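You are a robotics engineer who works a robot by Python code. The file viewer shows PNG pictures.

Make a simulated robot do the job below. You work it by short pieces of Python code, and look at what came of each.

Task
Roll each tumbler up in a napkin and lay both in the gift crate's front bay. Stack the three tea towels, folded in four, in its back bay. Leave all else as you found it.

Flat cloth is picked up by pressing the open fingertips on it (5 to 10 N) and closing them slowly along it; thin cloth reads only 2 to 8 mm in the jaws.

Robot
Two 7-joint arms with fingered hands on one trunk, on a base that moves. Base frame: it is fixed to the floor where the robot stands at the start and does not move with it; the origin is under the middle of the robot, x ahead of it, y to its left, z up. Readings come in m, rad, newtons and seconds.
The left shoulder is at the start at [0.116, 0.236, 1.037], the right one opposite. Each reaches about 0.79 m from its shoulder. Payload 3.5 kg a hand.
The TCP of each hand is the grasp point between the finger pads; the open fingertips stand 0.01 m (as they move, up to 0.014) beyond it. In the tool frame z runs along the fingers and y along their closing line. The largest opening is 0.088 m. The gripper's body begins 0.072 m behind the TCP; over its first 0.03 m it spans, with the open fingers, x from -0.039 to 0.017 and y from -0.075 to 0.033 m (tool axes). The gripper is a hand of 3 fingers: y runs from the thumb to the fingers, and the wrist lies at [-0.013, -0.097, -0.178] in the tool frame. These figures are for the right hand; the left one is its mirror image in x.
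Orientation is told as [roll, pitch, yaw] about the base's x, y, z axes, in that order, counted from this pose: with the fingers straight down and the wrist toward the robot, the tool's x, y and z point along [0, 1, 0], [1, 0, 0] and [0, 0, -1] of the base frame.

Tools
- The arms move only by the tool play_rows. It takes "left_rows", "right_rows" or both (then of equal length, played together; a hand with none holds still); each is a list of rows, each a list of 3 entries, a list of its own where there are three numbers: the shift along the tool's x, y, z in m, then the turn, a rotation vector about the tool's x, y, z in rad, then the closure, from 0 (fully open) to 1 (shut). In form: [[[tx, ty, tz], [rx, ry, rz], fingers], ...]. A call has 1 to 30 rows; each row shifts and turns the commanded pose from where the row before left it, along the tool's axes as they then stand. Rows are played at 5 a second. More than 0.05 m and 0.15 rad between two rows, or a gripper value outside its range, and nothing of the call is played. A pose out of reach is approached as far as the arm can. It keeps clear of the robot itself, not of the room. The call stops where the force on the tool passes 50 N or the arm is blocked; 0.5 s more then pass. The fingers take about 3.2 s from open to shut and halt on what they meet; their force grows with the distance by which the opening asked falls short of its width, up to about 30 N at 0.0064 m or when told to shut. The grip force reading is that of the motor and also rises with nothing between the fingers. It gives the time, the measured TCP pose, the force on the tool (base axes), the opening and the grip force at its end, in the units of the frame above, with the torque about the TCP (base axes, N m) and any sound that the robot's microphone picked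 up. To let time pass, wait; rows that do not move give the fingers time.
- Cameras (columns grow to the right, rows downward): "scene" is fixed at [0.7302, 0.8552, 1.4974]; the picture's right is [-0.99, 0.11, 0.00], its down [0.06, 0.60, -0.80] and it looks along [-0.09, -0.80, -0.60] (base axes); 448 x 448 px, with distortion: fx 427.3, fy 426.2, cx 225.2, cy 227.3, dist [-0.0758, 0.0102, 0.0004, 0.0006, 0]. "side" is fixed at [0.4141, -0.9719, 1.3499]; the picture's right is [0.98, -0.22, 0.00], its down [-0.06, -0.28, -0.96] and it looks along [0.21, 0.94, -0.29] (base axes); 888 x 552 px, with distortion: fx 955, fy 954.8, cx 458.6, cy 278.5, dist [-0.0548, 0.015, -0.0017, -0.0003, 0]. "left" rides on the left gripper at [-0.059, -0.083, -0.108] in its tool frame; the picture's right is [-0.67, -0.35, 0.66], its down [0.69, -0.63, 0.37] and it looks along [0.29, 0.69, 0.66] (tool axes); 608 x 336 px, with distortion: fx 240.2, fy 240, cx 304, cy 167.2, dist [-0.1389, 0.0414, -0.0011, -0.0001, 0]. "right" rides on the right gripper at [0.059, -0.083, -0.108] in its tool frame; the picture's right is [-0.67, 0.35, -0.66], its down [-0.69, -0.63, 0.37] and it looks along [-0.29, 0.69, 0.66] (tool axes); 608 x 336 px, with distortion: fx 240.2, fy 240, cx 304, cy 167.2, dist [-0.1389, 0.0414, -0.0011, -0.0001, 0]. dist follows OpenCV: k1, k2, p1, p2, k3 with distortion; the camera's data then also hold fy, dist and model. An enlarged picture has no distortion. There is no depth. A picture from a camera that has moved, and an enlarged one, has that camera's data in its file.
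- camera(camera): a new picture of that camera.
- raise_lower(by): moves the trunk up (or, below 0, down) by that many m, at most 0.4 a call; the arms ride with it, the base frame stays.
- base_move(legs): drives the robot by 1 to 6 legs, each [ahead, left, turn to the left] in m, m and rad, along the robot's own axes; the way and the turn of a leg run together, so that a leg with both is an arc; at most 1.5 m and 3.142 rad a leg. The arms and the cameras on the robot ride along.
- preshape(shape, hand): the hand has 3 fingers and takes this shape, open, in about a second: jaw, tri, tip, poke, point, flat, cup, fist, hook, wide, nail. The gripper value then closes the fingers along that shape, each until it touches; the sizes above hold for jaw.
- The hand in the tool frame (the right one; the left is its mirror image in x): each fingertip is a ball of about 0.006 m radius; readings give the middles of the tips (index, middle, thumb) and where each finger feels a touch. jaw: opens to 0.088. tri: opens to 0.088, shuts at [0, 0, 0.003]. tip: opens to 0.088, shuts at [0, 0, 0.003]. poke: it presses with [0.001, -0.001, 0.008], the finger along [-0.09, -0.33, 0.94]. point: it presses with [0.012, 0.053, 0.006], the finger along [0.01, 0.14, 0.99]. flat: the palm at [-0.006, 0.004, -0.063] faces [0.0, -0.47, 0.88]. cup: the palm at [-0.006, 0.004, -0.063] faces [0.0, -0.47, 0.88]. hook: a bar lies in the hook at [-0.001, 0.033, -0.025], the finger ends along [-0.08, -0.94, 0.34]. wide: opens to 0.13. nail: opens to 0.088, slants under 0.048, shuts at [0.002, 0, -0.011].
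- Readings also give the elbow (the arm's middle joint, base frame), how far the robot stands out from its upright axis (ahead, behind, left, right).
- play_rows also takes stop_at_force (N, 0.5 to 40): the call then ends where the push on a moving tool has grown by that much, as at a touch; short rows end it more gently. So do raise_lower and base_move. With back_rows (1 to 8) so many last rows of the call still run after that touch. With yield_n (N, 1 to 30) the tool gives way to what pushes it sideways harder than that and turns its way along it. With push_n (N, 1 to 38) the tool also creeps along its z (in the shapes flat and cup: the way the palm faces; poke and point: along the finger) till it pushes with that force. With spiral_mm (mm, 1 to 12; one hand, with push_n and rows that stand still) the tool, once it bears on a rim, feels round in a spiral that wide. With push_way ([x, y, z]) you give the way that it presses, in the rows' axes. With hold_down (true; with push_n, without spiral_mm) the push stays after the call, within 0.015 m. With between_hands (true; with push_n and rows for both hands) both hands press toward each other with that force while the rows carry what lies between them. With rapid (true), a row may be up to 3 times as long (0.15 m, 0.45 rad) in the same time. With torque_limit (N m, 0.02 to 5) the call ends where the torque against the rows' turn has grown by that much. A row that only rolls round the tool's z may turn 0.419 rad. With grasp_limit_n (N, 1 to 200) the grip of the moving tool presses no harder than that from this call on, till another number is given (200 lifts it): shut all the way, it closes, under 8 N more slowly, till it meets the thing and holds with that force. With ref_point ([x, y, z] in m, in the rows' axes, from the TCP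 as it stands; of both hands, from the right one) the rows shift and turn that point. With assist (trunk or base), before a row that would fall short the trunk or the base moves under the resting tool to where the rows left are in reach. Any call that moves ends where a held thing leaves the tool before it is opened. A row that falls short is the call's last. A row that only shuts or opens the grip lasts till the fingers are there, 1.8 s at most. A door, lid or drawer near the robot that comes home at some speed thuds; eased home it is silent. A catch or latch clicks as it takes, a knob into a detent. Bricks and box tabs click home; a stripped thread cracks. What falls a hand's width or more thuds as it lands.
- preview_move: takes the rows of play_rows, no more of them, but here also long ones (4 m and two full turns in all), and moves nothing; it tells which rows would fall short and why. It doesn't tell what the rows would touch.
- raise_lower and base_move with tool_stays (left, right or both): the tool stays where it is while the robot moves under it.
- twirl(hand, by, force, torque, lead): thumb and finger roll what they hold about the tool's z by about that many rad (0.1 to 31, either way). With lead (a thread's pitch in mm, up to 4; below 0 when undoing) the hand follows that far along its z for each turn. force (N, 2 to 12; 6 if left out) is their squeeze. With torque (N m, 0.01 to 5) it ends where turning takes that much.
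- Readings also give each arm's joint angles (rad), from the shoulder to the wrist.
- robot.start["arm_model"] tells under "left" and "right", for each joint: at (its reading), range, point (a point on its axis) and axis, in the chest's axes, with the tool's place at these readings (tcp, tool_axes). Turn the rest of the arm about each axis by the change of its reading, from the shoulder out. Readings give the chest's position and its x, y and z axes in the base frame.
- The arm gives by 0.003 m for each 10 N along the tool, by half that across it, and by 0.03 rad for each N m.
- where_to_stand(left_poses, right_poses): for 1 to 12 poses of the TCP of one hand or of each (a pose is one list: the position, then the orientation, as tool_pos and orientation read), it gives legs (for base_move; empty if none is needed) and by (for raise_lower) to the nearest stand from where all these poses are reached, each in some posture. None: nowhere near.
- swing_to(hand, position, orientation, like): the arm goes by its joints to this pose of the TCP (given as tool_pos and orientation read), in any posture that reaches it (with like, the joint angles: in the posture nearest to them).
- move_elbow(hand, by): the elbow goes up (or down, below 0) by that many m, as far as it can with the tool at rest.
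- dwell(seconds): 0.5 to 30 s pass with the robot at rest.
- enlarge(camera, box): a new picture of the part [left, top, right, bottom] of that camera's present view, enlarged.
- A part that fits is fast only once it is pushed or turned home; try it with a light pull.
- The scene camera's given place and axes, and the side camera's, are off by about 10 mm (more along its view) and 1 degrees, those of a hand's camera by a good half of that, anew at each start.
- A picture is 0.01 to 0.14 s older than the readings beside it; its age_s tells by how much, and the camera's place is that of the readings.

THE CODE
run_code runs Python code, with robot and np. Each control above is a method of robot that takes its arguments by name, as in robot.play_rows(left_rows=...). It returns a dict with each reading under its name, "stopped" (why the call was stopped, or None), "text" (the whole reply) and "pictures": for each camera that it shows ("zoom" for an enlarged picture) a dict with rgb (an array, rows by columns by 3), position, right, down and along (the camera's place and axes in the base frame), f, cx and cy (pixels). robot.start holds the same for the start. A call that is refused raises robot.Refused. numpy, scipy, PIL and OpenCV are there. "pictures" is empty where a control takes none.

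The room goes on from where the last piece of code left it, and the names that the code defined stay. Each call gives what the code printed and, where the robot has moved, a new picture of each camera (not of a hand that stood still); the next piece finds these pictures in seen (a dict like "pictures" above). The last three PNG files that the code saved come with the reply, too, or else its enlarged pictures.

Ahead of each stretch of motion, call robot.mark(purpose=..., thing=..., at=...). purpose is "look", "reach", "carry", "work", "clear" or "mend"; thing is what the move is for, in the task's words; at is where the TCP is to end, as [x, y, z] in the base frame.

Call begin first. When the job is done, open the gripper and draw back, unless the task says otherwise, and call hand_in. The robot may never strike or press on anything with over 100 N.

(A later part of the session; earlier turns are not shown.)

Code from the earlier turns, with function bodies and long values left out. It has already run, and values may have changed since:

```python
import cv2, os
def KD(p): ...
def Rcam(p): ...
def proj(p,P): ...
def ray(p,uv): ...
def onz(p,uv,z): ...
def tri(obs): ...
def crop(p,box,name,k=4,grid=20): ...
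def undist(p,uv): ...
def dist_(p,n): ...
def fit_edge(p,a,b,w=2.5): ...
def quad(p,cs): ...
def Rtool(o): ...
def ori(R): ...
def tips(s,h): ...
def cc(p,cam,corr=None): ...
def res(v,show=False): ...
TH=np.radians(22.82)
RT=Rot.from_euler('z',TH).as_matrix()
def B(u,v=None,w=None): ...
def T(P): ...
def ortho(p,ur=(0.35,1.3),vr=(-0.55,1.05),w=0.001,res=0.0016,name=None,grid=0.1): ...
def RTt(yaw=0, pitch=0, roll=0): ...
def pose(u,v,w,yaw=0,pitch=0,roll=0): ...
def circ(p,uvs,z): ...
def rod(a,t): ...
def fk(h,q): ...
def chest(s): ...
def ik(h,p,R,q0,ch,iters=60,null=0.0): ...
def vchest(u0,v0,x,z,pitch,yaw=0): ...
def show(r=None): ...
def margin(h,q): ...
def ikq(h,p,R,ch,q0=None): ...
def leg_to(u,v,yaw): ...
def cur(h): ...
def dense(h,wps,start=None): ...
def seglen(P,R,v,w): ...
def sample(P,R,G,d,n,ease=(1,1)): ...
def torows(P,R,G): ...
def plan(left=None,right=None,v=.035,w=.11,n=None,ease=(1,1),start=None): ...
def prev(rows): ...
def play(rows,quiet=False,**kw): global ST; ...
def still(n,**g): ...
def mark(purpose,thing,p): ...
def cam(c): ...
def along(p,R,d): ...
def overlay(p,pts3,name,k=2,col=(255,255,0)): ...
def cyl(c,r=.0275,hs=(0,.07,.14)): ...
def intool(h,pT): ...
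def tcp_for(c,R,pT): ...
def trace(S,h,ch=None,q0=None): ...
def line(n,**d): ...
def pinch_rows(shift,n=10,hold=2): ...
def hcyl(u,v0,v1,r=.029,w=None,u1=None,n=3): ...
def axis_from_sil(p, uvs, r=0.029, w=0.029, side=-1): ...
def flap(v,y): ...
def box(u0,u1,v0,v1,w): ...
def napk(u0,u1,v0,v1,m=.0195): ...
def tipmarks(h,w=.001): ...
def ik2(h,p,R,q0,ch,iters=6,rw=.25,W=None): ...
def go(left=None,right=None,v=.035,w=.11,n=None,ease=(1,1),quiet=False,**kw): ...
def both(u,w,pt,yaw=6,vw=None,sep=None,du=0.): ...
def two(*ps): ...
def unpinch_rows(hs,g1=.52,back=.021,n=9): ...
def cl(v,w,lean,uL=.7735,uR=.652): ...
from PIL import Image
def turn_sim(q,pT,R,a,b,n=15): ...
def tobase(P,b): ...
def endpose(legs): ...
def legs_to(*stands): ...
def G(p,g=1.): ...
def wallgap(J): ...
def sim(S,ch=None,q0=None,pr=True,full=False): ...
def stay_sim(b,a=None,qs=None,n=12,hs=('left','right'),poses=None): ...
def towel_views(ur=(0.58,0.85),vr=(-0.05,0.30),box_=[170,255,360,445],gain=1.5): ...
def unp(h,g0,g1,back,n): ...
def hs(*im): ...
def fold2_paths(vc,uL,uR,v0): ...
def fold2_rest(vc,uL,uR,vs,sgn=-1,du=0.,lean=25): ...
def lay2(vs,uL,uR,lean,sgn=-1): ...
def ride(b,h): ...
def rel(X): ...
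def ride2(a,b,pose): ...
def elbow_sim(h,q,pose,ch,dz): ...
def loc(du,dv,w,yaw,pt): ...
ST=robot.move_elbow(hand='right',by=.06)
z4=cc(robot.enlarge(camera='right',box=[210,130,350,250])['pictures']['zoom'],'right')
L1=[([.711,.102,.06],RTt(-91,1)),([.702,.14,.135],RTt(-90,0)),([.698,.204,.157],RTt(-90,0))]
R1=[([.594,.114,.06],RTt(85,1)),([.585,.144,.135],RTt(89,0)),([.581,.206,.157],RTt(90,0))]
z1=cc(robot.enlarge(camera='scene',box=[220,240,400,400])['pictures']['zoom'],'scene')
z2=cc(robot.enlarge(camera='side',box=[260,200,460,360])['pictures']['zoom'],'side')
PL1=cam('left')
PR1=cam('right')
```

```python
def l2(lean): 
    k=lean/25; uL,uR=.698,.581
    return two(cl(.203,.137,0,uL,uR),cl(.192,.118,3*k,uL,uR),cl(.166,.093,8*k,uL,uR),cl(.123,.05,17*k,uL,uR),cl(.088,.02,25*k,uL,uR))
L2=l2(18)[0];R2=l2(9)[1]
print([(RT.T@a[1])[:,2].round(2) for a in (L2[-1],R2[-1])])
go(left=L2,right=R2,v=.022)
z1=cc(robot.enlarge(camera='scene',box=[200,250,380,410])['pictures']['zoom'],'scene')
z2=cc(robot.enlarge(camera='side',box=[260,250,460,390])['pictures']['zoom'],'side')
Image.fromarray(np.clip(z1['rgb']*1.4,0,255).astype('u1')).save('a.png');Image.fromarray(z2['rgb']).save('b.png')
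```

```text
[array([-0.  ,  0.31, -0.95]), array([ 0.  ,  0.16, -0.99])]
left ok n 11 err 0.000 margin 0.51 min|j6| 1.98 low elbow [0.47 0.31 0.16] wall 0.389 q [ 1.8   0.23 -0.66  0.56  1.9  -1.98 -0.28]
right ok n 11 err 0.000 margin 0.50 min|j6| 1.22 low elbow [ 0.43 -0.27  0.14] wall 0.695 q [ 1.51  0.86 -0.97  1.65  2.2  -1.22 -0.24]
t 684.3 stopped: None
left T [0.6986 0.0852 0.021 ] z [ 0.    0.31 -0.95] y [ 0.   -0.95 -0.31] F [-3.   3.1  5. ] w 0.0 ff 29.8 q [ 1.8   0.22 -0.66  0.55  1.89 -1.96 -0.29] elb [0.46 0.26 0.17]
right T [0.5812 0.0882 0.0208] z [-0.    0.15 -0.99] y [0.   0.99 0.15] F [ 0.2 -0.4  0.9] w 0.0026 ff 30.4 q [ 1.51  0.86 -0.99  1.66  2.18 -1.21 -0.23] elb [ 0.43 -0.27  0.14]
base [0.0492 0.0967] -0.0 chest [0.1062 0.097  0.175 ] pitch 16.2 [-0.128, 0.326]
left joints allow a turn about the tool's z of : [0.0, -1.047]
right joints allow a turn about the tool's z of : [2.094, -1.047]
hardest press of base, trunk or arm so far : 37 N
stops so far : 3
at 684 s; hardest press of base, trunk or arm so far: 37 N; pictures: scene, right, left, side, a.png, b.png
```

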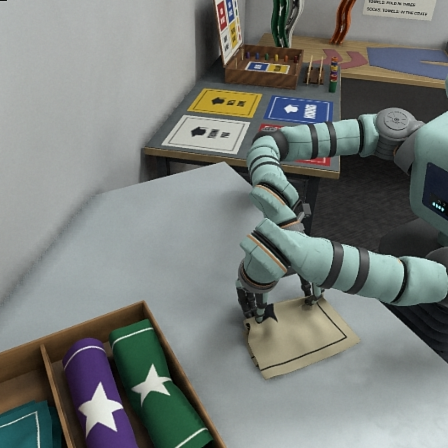

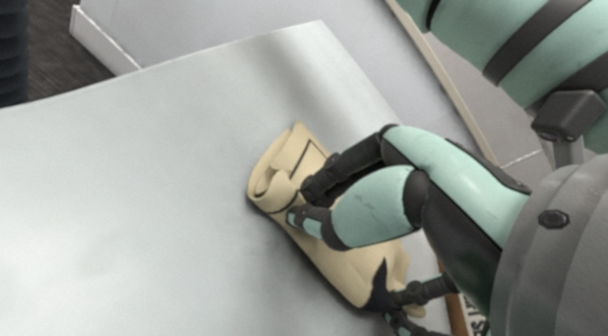

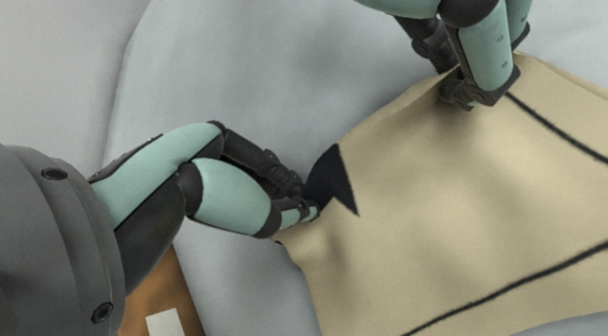

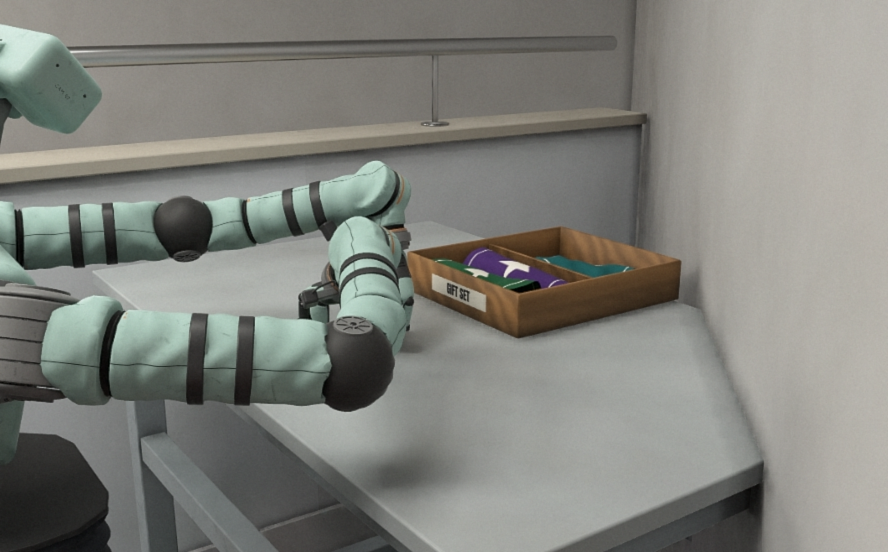

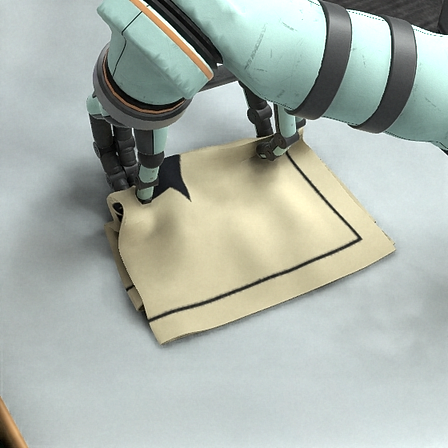

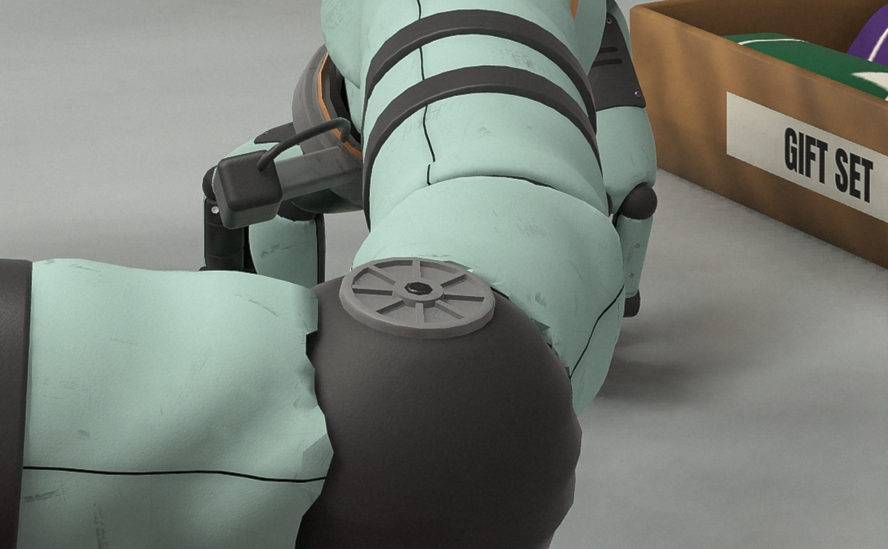

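```python
mark('clear','beige tea towel',[.70,.14,.06])
r=line(5,left=[0,-.008,.001],right=[0,-.008,.001])
for h in r:
    for i,g in enumerate(np.linspace(1,.66,6)[1:]): r[h][i][2]=float(g)
    r[h]+=[[[0,0,0],[0,0,0],.66]]*2
play(r,quiet=True); print(ST['stopped'])
Lw=[([.698,.07,.035],RTt(-90,-16),.62),([.698,.08,.07],RTt(-90,-8),.55),([.705,.143,.065],RTt(-90,1),.42)]
Rw=[([.581,.07,.035],RTt(90,9),.62),([.575,.04,.09],RTt(82,10),.55),([.55,-.12,.15],RTt(48,15),.5)]
go(left=Lw,right=Rw,v=.03)
zc=cc(robot.enlarge(camera='scene',box=[200,250,380,410])['pictures']['zoom'],'scene')
a=ortho(zc,(.52,.78),(0.02,.28),0.012,res=.0004,grid=.025); Image.fromarray(np.clip(a*1.4,0,255).astype('u1')).save('a.png')
z2=cc(robot.enlarge(camera='side',box=[260,270,440,380])['pictures']['zoom'],'side');Image.fromarray(z2['rgb']).save('b.png')
pl=cam('left');ortho(pl,(.52,.78),(0.02,.28),0.012,res=.0004,grid=.025,name='c.png')
```

```text
None
left ok n 11 err 0.000 margin 0.42 min|j6| 1.94 low elbow [0.47 0.35 0.15] wall 0.422 q [ 1.63  0.46 -0.46  0.84  2.1  -1.99 -0.3 ]
right ok n 11 err 0.000 margin 0.40 min|j6| 0.92 low elbow [ 0.43 -0.28  0.14] wall 0.835 q [ 1.41  1.75 -0.79  2.12  2.21 -0.92  0.19]
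t 689.2 stopped: None
left T [0.7034 0.145  0.0654] z [ 0.   -0.02 -1.  ] y [ 0.   -1.    0.02] F [-3.4 -1.5 -1. ] w 0.0496 ff 0.0 q [ 1.62  0.46 -0.46  0.87  2.1  -1.99 -0.27] elb [0.46 0.35 0.14]
right T [ 0.5504 -0.1207  0.1494] z [ 0.17  0.2  -0.97] y [0.65 0.72 0.26] F [-0.4  0.5  0.9] w 0.0423 ff 0.0 q [ 1.42  1.75 -0.79  2.12  2.21 -0.92  0.19] elb [ 0.25 -0.42  0.25]
base [0.0493 0.0968] -0.0 chest [0.1061 0.0966 0.1746] pitch 16.3 [-0.128, 0.326]
left joints allow a turn about the tool's z of : [0.175, -2.967]
right joints allow a turn about the tool's z of : [1.745, -1.047]
hardest press of base, trunk or arm so far : 37 N
stops so far : 3
at 689 s; hardest press of base, trunk or arm so far: 37 N; pictures: scene, right, left, side, a.png, b.png, c.png
```

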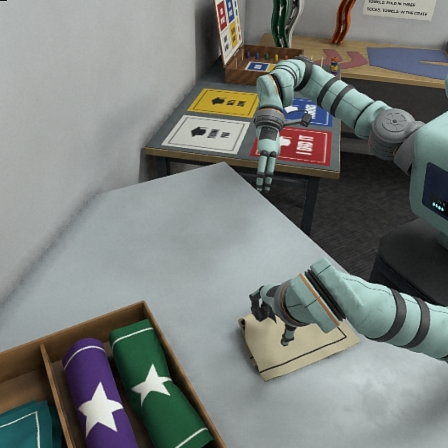

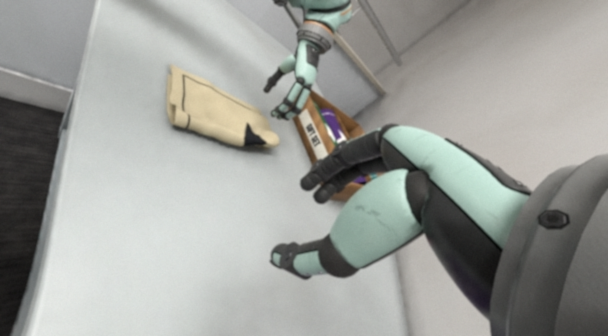

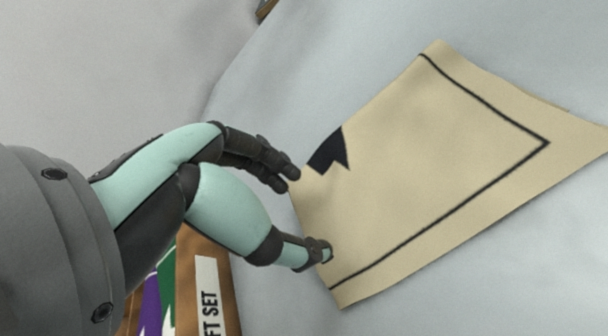

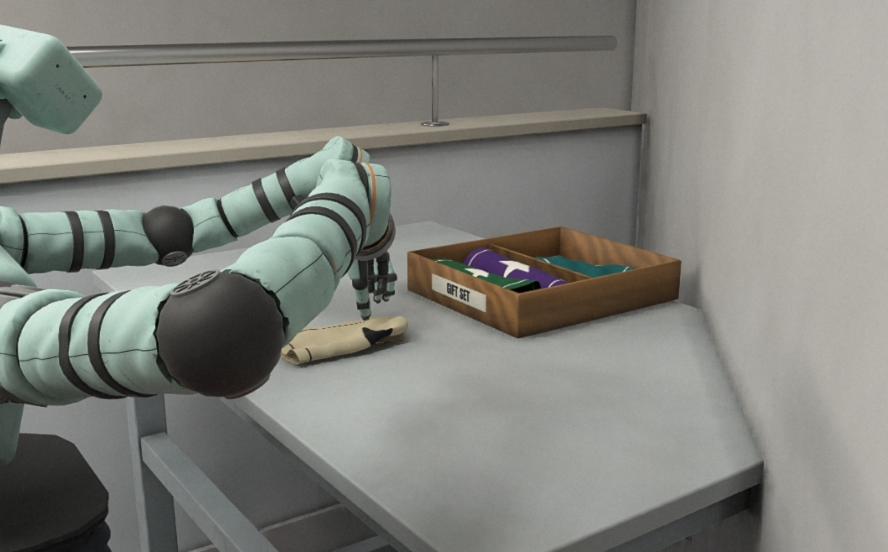

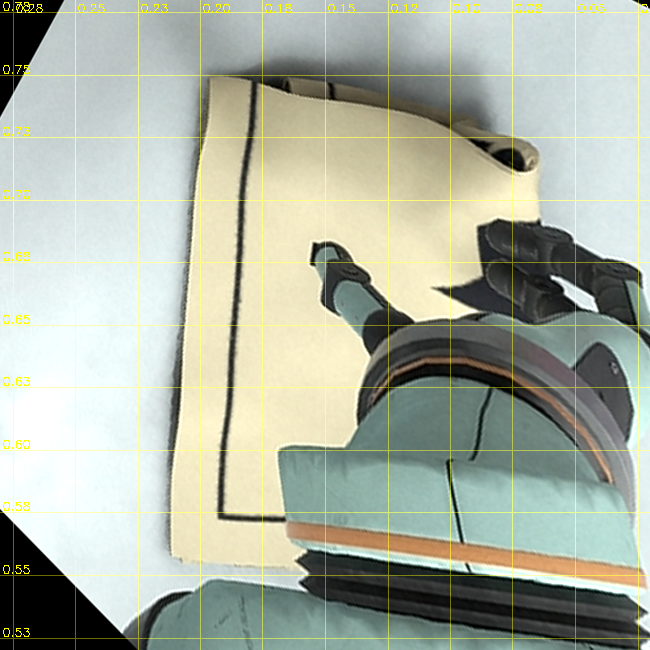

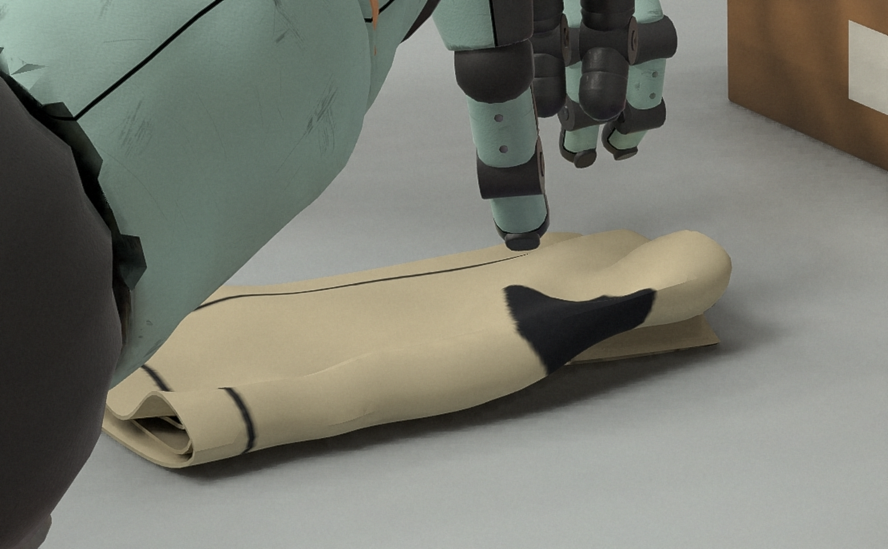

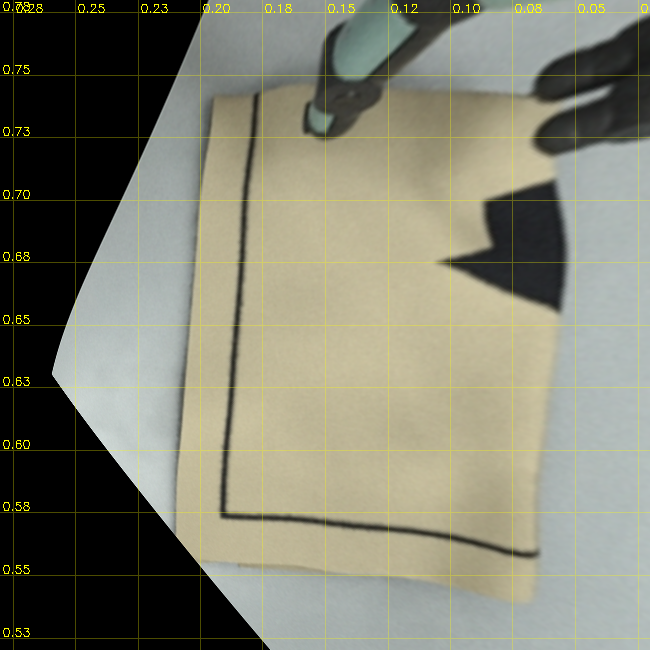

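```python
L0=[([.708,.133,.04],RTt(-93,1),.42),([.711,.129,.019],RTt(-93,1),.42)]
rows,S=plan(left=L0,v=.02); q=sim(S)
L1=[([.708,.128,.07],RTt(-91,1)),([.695,.11,.17],RTt(-75,6)),([.69,.079,.241],RTt(-55,10))]
rows1,S1=plan(left=L1,start={'left':(B(L0[-1][0]),L0[-1][1])}); q=sim(S1,q0=q)
print(robot.preview_move(left_rows=rows['left'])['text'][:60])
```

```text
left ok n 5 err 0.000 margin 0.67 min|j6| 1.93 low elbow [0.47 0.33 0.13] wall 0.420 q [ 1.61  0.38 -0.45  0.71  2.02 -1.93 -0.47]
left ok n 10 err 0.000 margin 0.67 min|j6| 1.75 low elbow [0.47 0.33 0.13] wall 0.416 q [ 1.86  0.54 -0.54  1.14  1.85 -1.75  0.5 ]
every row is in reach
left fingertips at the last pose, as n
at 689 s; hardest press of base, trunk or arm so far: 37 N; pictures: scene, side
```

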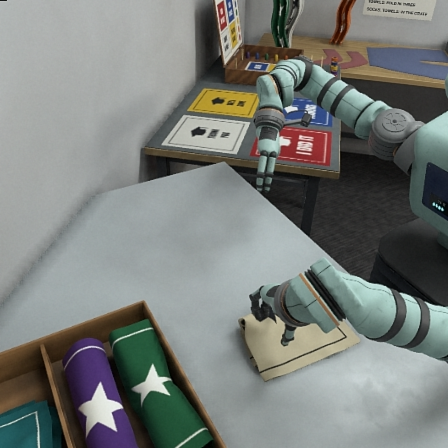

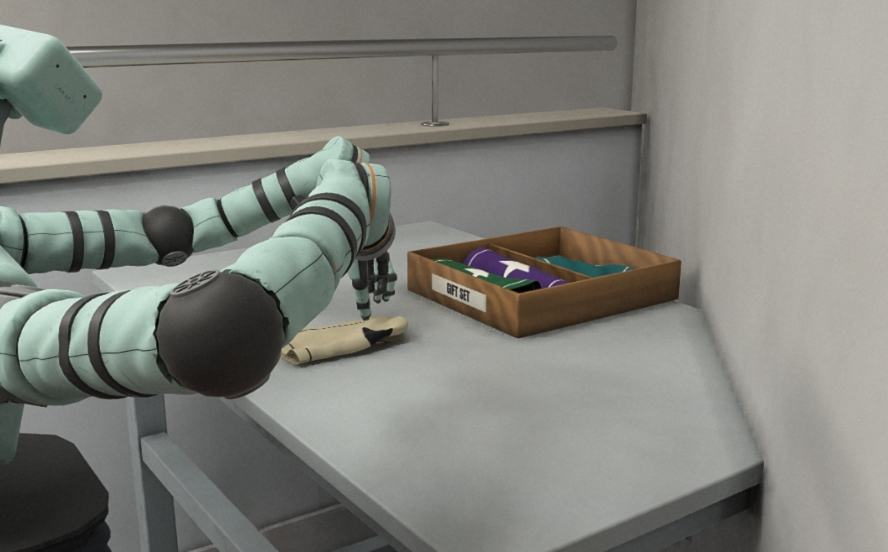

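```python
x,y,hd=ST['robot x, y, heading']; a=(*T(np.array([x,y,0]))[:2],np.degrees(hd-TH))
pl_=ride2(a,(.14,.165,-14),(B(L1[-1][0]),L1[-1][1]))
qs,ch=stay_sim((.155,.15,-46),a=(.14,.165,-14),qs=q,hs=('left',),poses={'left':pl_})
qs,ch=stay_sim((.183,.21,-64),a=(.155,.15,-46),qs=qs,hs=('left',),poses={'left':pl_})
pt=15
path=[([.90,-.025,.245],RTt(-42,12)),([1.04,-.005,.235],RTt(-12,pt+3)),([1.105,.018,.20],RTt(-2,pt)),([1.122,.04,.17],RTt(0,pt-3)),([1.127,.08,.13],RTt(0,9)),([1.13,.13,.11],RTt(0,6)),([1.13,.175,.115],RTt(0,5)),([1.13,.222,.05],RTt(0,1))]
rows2,S2=plan(left=path,start={'left':pl_}); sim(S2,ch,qs)
```

```text
left q [ 1.22  1.53 -0.12  1.81  2.19 -1.79  0.81] err 0.000 elb [0.69 0.33 0.21] wall first/min/last [0.401 0.401 0.442]
left q [ 0.46  1.56  0.76  1.93  2.26 -2.07  1.08] err 0.000 elb [0.73 0.3  0.18] wall first/min/last [0.442 0.432 0.472]
left ok n 22 err 0.000 margin 0.39 min|j6| 1.30 low elbow [0.73 0.3  0.18] wall 0.472 q [ 0.82  1.58 -0.11  0.43  1.47 -1.3   0.56]
at 689 s; hardest press of base, trunk or arm so far: 37 N; pictures: none, as the robot has not moved
```

```python
mark('reach','beige tea towel',[.711,.129,.014])
play(rows,quiet=True)
mark('work','beige tea towel',[.711,.129,.013])
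play(still(7,left=.42),push_n=9.8,quiet=True)
print(T(tips(ST,'left')).round(4),np.round(ST['left_contact_force'],1),T(ST['left_elbow']).round(2))
play(pinch_rows({'left':0},n=13),push_n=9.8)
z1=cc(robot.enlarge(camera='scene',box=[220,280,340,400])['pictures']['zoom'],'scene');Image.fromarray(np.clip(z1['rgb']*1.5,0,255).astype('u1')).save('a.png')
```

```text
[[0.7051 0.0983 0.0125]
 [0.7183 0.0968 0.0115]
 [0.713  0.1604 0.0121]] [-1.4  0.8  8.3] [0.46 0.33 0.13]
t 697.1 stopped: None
left T [0.7113 0.128  0.0143] z [-0.   -0.02 -1.  ] y [-0.06 -1.    0.02] F [-1.5  0.8 11.1] w 0.0058 ff 30.3 q [ 1.61  0.37 -0.45  0.7   2.01 -1.92 -0.49] elb [0.46 0.33 0.13]
right T [ 0.5496 -0.1206  0.1493] z [ 0.17  0.2  -0.97] y [0.64 0.72 0.26] F [-0.6 -0.5  1.6] w 0.0423 ff 0.0 q [ 1.42  1.75 -0.79  2.12  2.2  -0.92  0.2 ] elb [ 0.25 -0.42  0.25]
base [0.0492 0.0967] -0.0 chest [0.1049 0.0962 0.1748] pitch 16.2 [-0.128, 0.326]
left_mean force : [-2.93, 0.16, 9.38]
right_mean force : [-0.5, -0.65, 1.39]
left joints allow a turn about the tool's z of : [0.175, -2.967]
hardest press of base, trunk or arm so far : 37 N
stops so far : 3
at 697 s; hardest press of base, trunk or arm so far: 37 N; pictures: scene, left, side, a.png
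```

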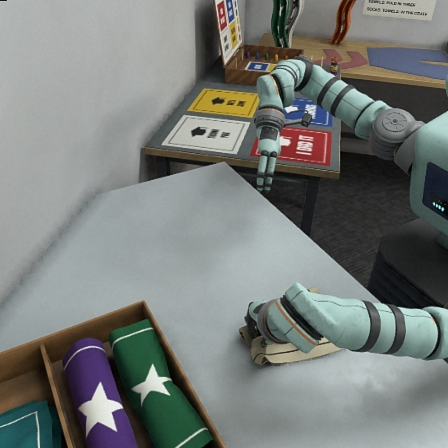

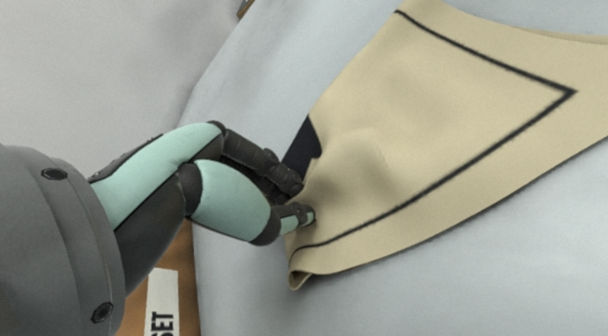

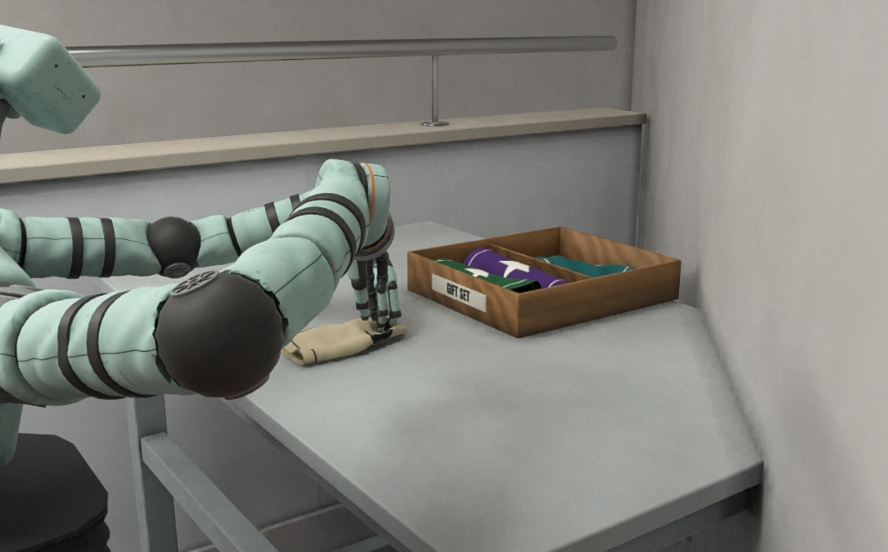

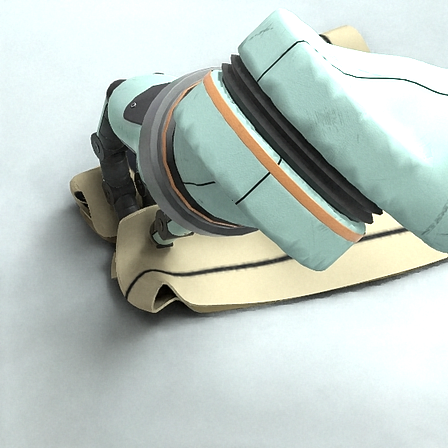

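```python
mark('carry','beige tea towel',[.69,.079,.241])
go(left=[([.709,.128,.055],RTt(-92,1))],v=.02)
z1=cc(robot.enlarge(camera='scene',box=[220,280,340,400])['pictures']['zoom'],'scene');Image.fromarray(np.clip(z1['rgb']*1.5,0,255).astype('u1')).save('a.png')
z2=cc(robot.enlarge(camera='side',box=[270,270,440,380])['pictures']['zoom'],'side');Image.fromarray(z2['rgb']).save('b.png')
z4=cc(robot.enlarge(camera='right',box=[160,50,320,170])['pictures']['zoom'],'right');Image.fromarray(z4['rgb']).save('c.png')
```

```text
left ok n 4 err 0.000 margin 0.64 min|j6| 1.93 low elbow [0.46 0.33 0.13] wall 0.433 q [ 1.66  0.4  -0.45  0.71  2.07 -1.98 -0.39]
t 698.4 stopped: None
left T [0.709  0.1285 0.0513] z [-0.   -0.02 -1.  ] y [-0.04 -1.    0.02] F [-0.9  0.5 -1.5] w 0.0038 ff 30.4 q [ 1.65  0.39 -0.45  0.75  2.06 -1.97 -0.37] elb [0.47 0.33 0.15]
right T [ 0.55   -0.1203  0.1492] z [ 0.17  0.2  -0.97] y [0.64 0.72 0.26] F [-1.3 -0.7  1.3] w 0.0423 ff 0.1 q [ 1.42  1.75 -0.79  2.13  2.21 -0.91  0.2 ] elb [ 0.25 -0.42  0.25]
base [0.0493 0.0968] 0.1 chest [0.1062 0.0966 0.1746] pitch 16.3 [-0.129, 0.326]
left joints allow a turn about the tool's z of : [0.175, -2.967]
hardest press of base, trunk or arm so far : 37 N
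stops so far : 3
at 699 s; hardest press of base, trunk or arm so far: 37 N; pictures: scene, left, side, a.png, b.png, c.png
```

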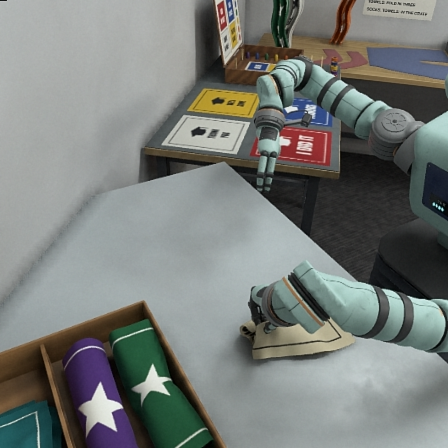

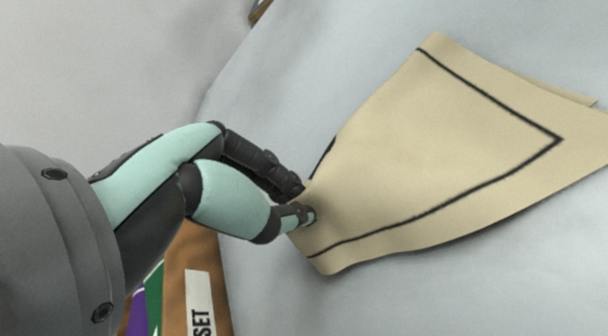

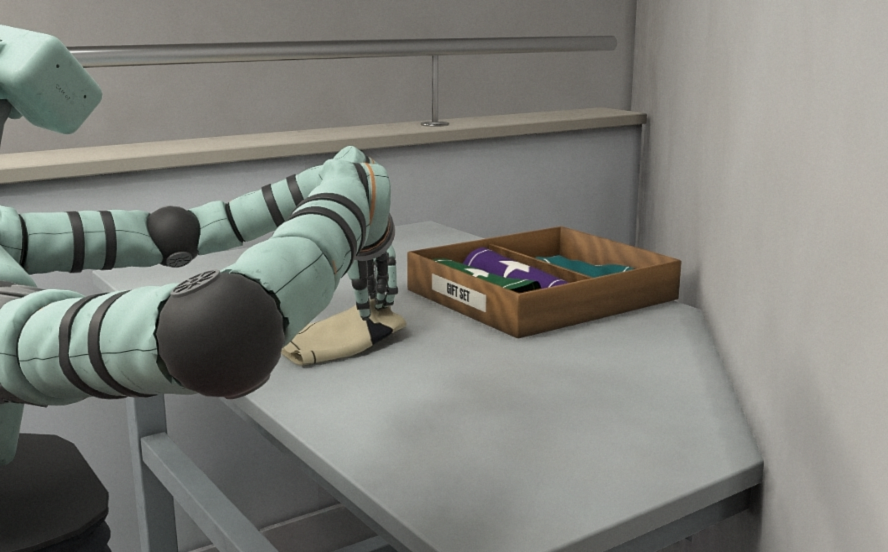

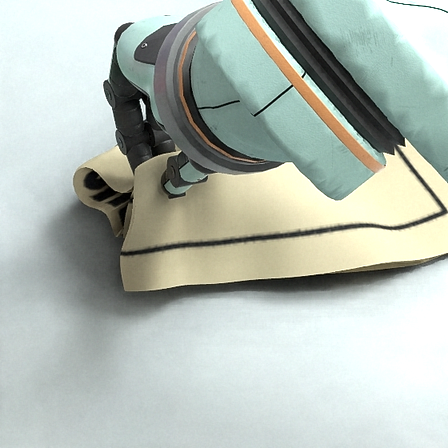

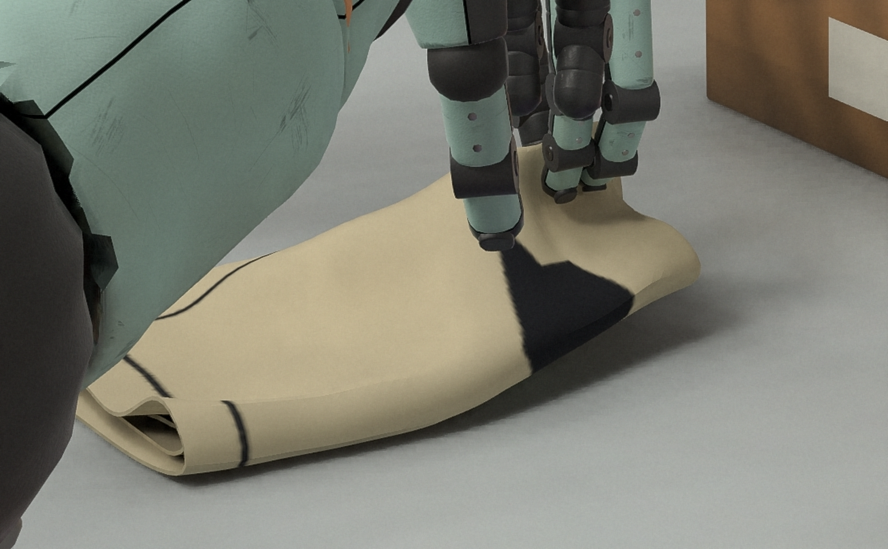

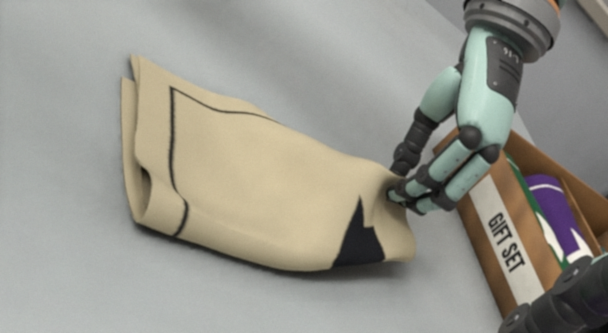

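```python
z1=cc(robot.enlarge(camera='scene',box=[225,305,295,375])['pictures']['zoom'],'scene')
im=np.clip(cv2.resize(z1['rgb'],None,fx=2,fy=2,interpolation=cv2.INTER_CUBIC)*1.7,0,255).astype('u1')
for P_ in [(.745,.10,0),(.745,.14,0),(.745,.17,0),(.70,.14,0)]:
    uv=proj(z1,B(*P_))[0]*2; cv2.circle(im,(int(uv[0]),int(uv[1])),4,(255,0,0),1)
Image.fromarray(im).save('a.png')
z4=cc(robot.enlarge(camera='left',box=[260,160,420,300])['pictures']['zoom'],'left');Image.fromarray(z4['rgb']).save('c.png')
```

```text
at 699 s; hardest press of base, trunk or arm so far: 37 N; pictures: a.png, c.png
```

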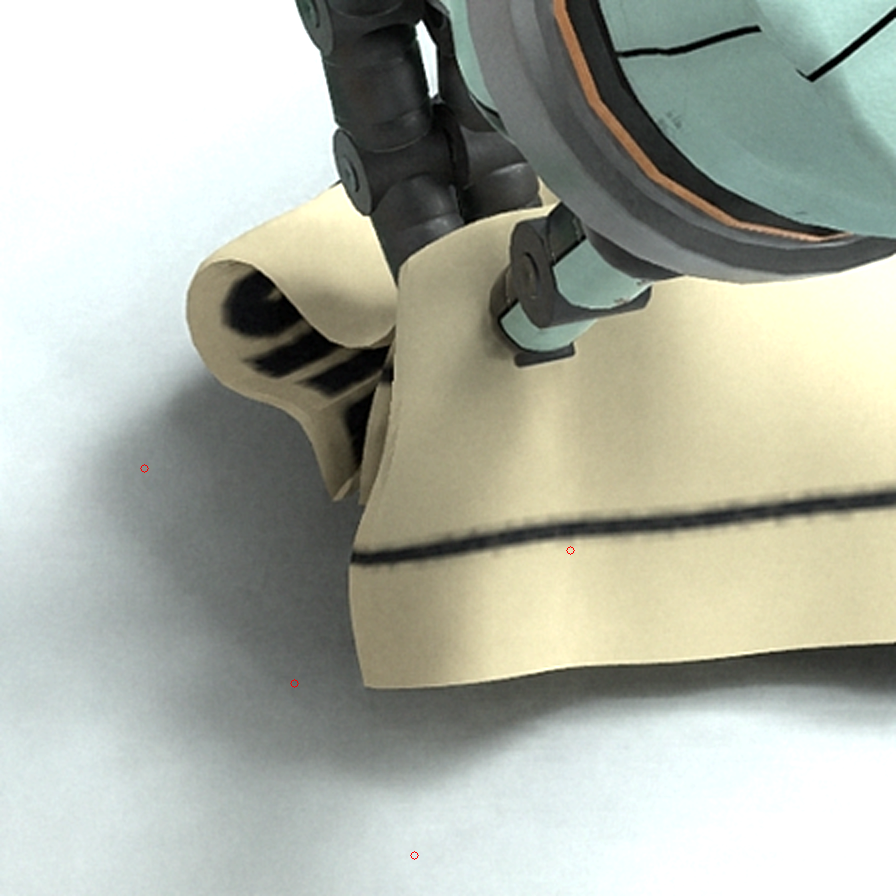

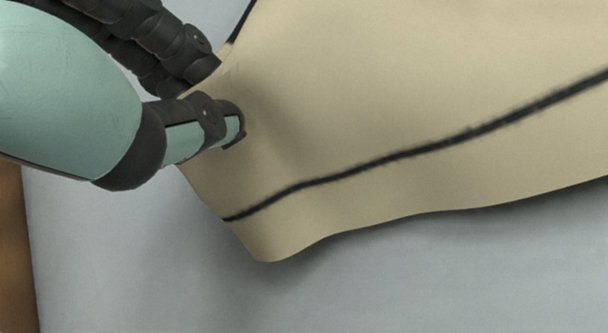

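```python
go(left=[([.70,.12,.125],RTt(-85,3))],v=.025)
z1=cc(robot.enlarge(camera='scene',box=[220,250,360,390])['pictures']['zoom'],'scene');Image.fromarray(np.clip(z1['rgb']*1.5,0,255).astype('u1')).save('a.png')
z2=cc(robot.enlarge(camera='side',box=[270,240,440,380])['pictures']['zoom'],'side');Image.fromarray(z2['rgb']).save('b.png')
z4=cc(robot.enlarge(camera='right',box=[160,30,340,170])['pictures']['zoom'],'right');Image.fromarray(z4['rgb']).save('c.png')
```

```text
left ok n 5 err 0.000 margin 0.69 min|j6| 1.98 low elbow [0.47 0.33 0.15] wall 0.430 q [ 1.72  0.46 -0.44  0.86  2.11 -1.99 -0.13]
t 700.1 stopped: None
left T [0.6995 0.1195 0.1253] z [ 0.01 -0.05 -1.  ] y [ 0.09 -0.99  0.05] F [-1.8 -0.4 -1.2] w 0.0035 ff 29.8 q [ 1.72  0.46 -0.44  0.89  2.1  -1.98 -0.12] elb [0.47 0.34 0.17]
right T [ 0.5502 -0.1204  0.1489] z [ 0.17  0.2  -0.97] y [0.64 0.72 0.26] F [-1.2 -0.6  1.5] w 0.0423 ff 0.1 q [ 1.42  1.75 -0.79  2.13  2.21 -0.91  0.2 ] elb [ 0.25 -0.42  0.25]
base [0.0493 0.0968] 0.1 chest [0.1062 0.0965 0.1746] pitch 16.3 [-0.129, 0.326]
left joints allow a turn about the tool's z of : [0.175, -2.793]
hardest press of base, trunk or arm so far : 37 N
stops so far : 3
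at 700 s; hardest press of base, trunk or arm so far: 37 N; pictures: scene, left, side, a.png, b.png, c.png
```

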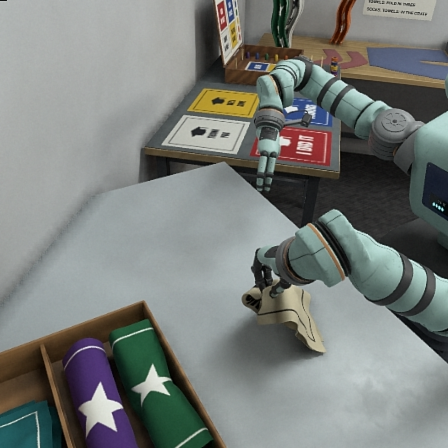

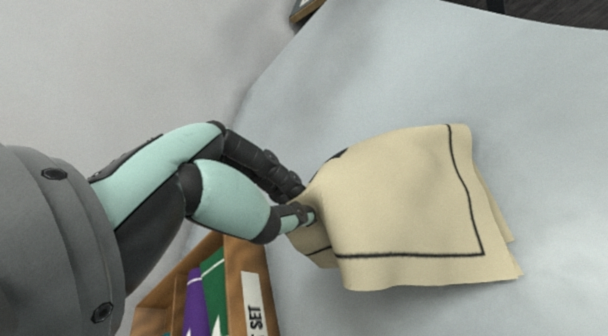

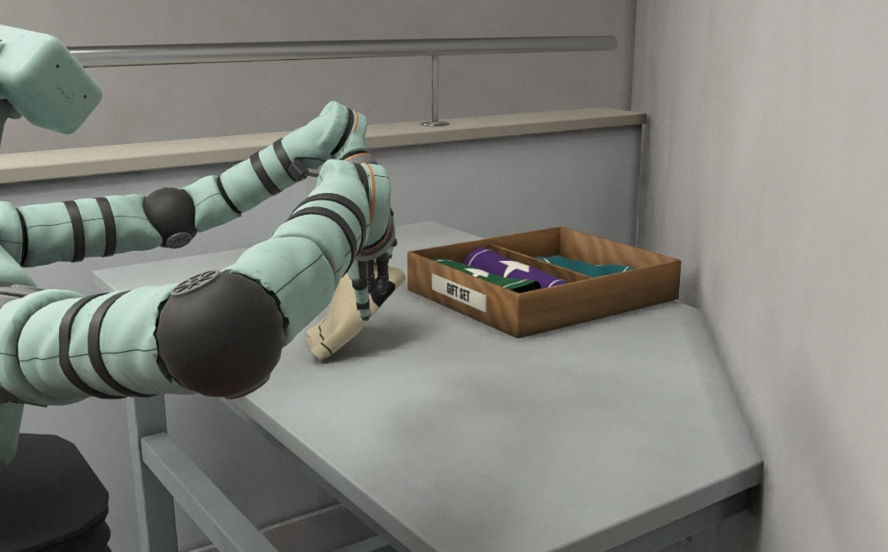

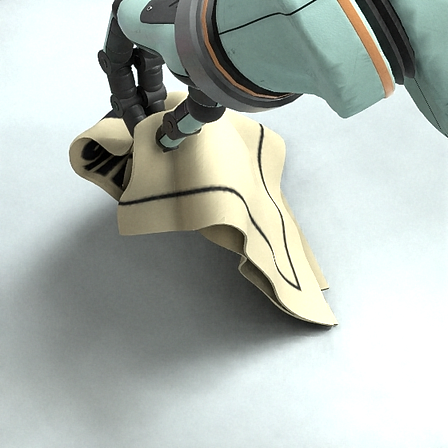

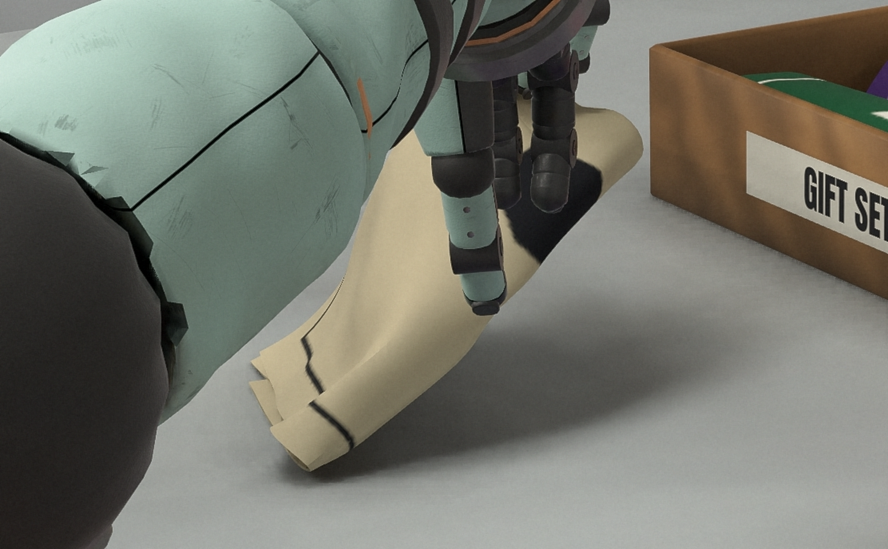

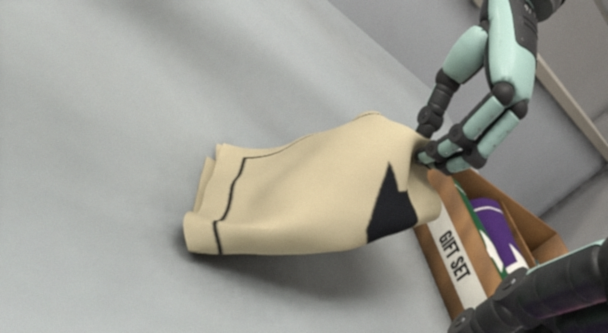

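```python
go(left=[([.693,.10,.19],RTt(-70,7)),([.69,.079,.241],RTt(-55,10))],v=.028)
pl_=ride((.14,.165,-14),'left')
qs,ch=stay_sim((.155,.15,-46),a=(.14,.165,-14),hs=('left',),poses={'left':pl_})
qs,ch=stay_sim((.183,.21,-64),a=(.155,.15,-46),qs=qs,hs=('left',),poses={'left':pl_})
rows2,S2=plan(left=path,start={'left':pl_}); sim(S2,ch,qs)
print(T(ride((.183,.21,-64),'right')[0]))
```

```text
left ok n 7 err 0.000 margin 0.76 min|j6| 1.76 low elbow [0.47 0.34 0.17] wall 0.418 q [ 1.86  0.54 -0.52  1.14  1.84 -1.76  0.5 ]
t 701.8 stopped: None
left T [0.6895 0.079  0.2408] z [ 0.1  -0.14 -0.99] y [ 0.57 -0.8   0.17] F [-0.4  1.  -0.7] w 0.0032 ff 30.0 q [ 1.86  0.53 -0.53  1.14  1.83 -1.76  0.51] elb [0.46 0.35 0.22]
right T [ 0.5502 -0.1204  0.149 ] z [ 0.17  0.2  -0.97] y [0.64 0.72 0.26] F [-1.5 -0.4  1.3] w 0.0423 ff 0.1 q [ 1.42  1.75 -0.79  2.12  2.21 -0.91  0.2 ] elb [ 0.25 -0.42  0.25]
base [0.0493 0.0968] 0.1 chest [0.106  0.0964 0.1746] pitch 16.2 [-0.129, 0.326]
left joints allow a turn about the tool's z of : [0.698, -1.92]
hardest press of base, trunk or arm so far : 37 N
stops so far : 3
left q [ 1.22  1.51 -0.12  1.81  2.18 -1.81  0.83] err 0.000 elb [0.69 0.33 0.21] wall first/min/last [0.401 0.401 0.444]
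left q [ 0.48  1.56  0.75  1.93  2.26 -2.08  1.09] err 0.000 elb [0.73 0.3  0.18] wall first/min/last [0.444 0.435 0.473]
left ok n 22 err 0.000 margin 0.39 min|j6| 1.31 low elbow [0.73 0.3  0.18] wall 0.473 q [ 0.82  1.58 -0.1   0.43  1.46 -1.31  0.56]
[ 0.2065 -0.3354  0.149 ]
at 702 s; hardest press of base, trunk or arm so far: 37 N; pictures: scene, left, side
```

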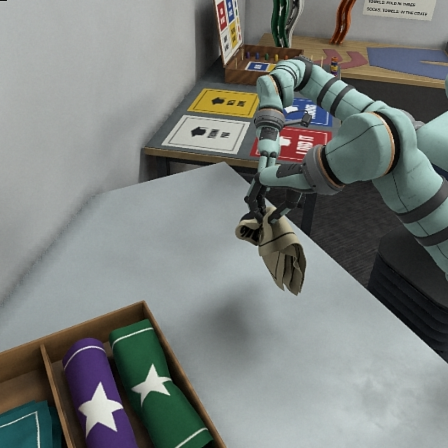

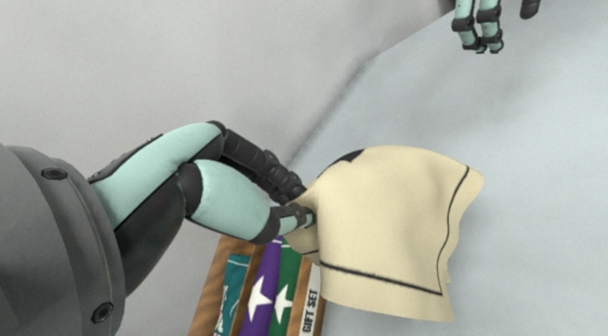

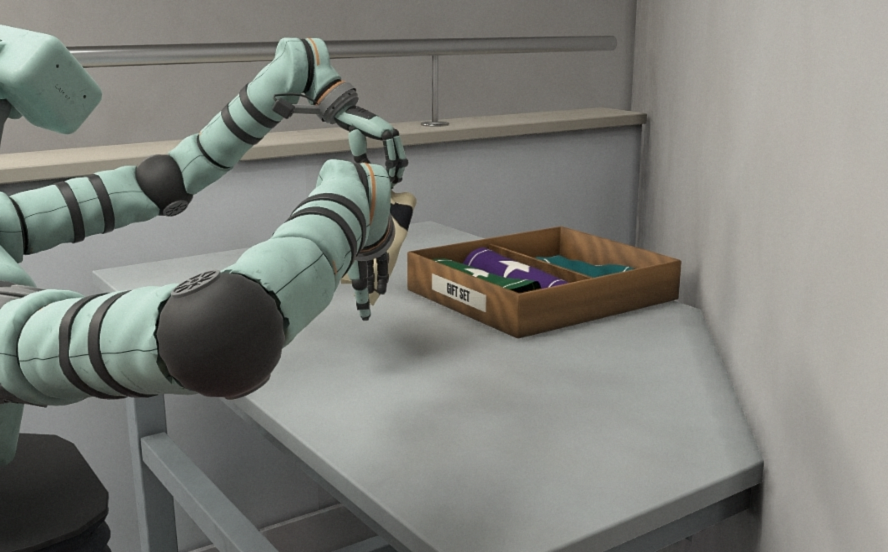

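```python
mark('carry','beige tea towel',[.758,0,.241])
ST=robot.base_move(legs=legs_to((.14,.165,-14))); print(ST['stopped'])
if not ST['stopped']:
    ST=robot.base_move(legs=legs_to((.155,.15,-46),(.183,.21,-64)),tool_stays='left')
show()
z1=cc(robot.enlarge(camera='scene',box=[150,170,280,300])['pictures']['zoom'],'scene')
z2=cc(robot.enlarge(camera='side',box=[360,160,540,340])['pictures']['zoom'],'side')
Image.fromarray(np.clip(z1['rgb']*1.5,0,255).astype('u1')).save('a.png');Image.fromarray(z2['rgb']).save('b.png'); PL1=cam('left')
```

```text
None
t 711.7 stopped: None
left T [ 0.7556 -0.007   0.2405] z [ 0.07 -0.16 -0.98] y [ 0.35 -0.92  0.18] F [ 0.4  0.7 -0.3] w 0.0032 ff 30.5 q [ 0.46  1.55  0.75  1.94  2.24 -2.06  1.07] elb [0.73 0.3  0.18]
right T [ 0.209  -0.3369  0.1494] z [ 0.25 -0.07 -0.97] y [ 0.93 -0.26  0.26] F [-1.3 -0.1  0.3] w 0.0423 ff 0.1 q [ 1.41  1.74 -0.8   2.12  2.2  -0.91  0.19] elb [-0.19 -0.2   0.25]
base [0.1785 0.2092] -63.8 chest [0.2072 0.159  0.1759] pitch 16.1 [-0.13, 0.325]
hardest press of base, trunk or arm so far : 37 N
stops so far : 3
at 713 s; hardest press of base, trunk or arm so far: 37 N; pictures: scene, right, left, side, a.png, b.png
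```

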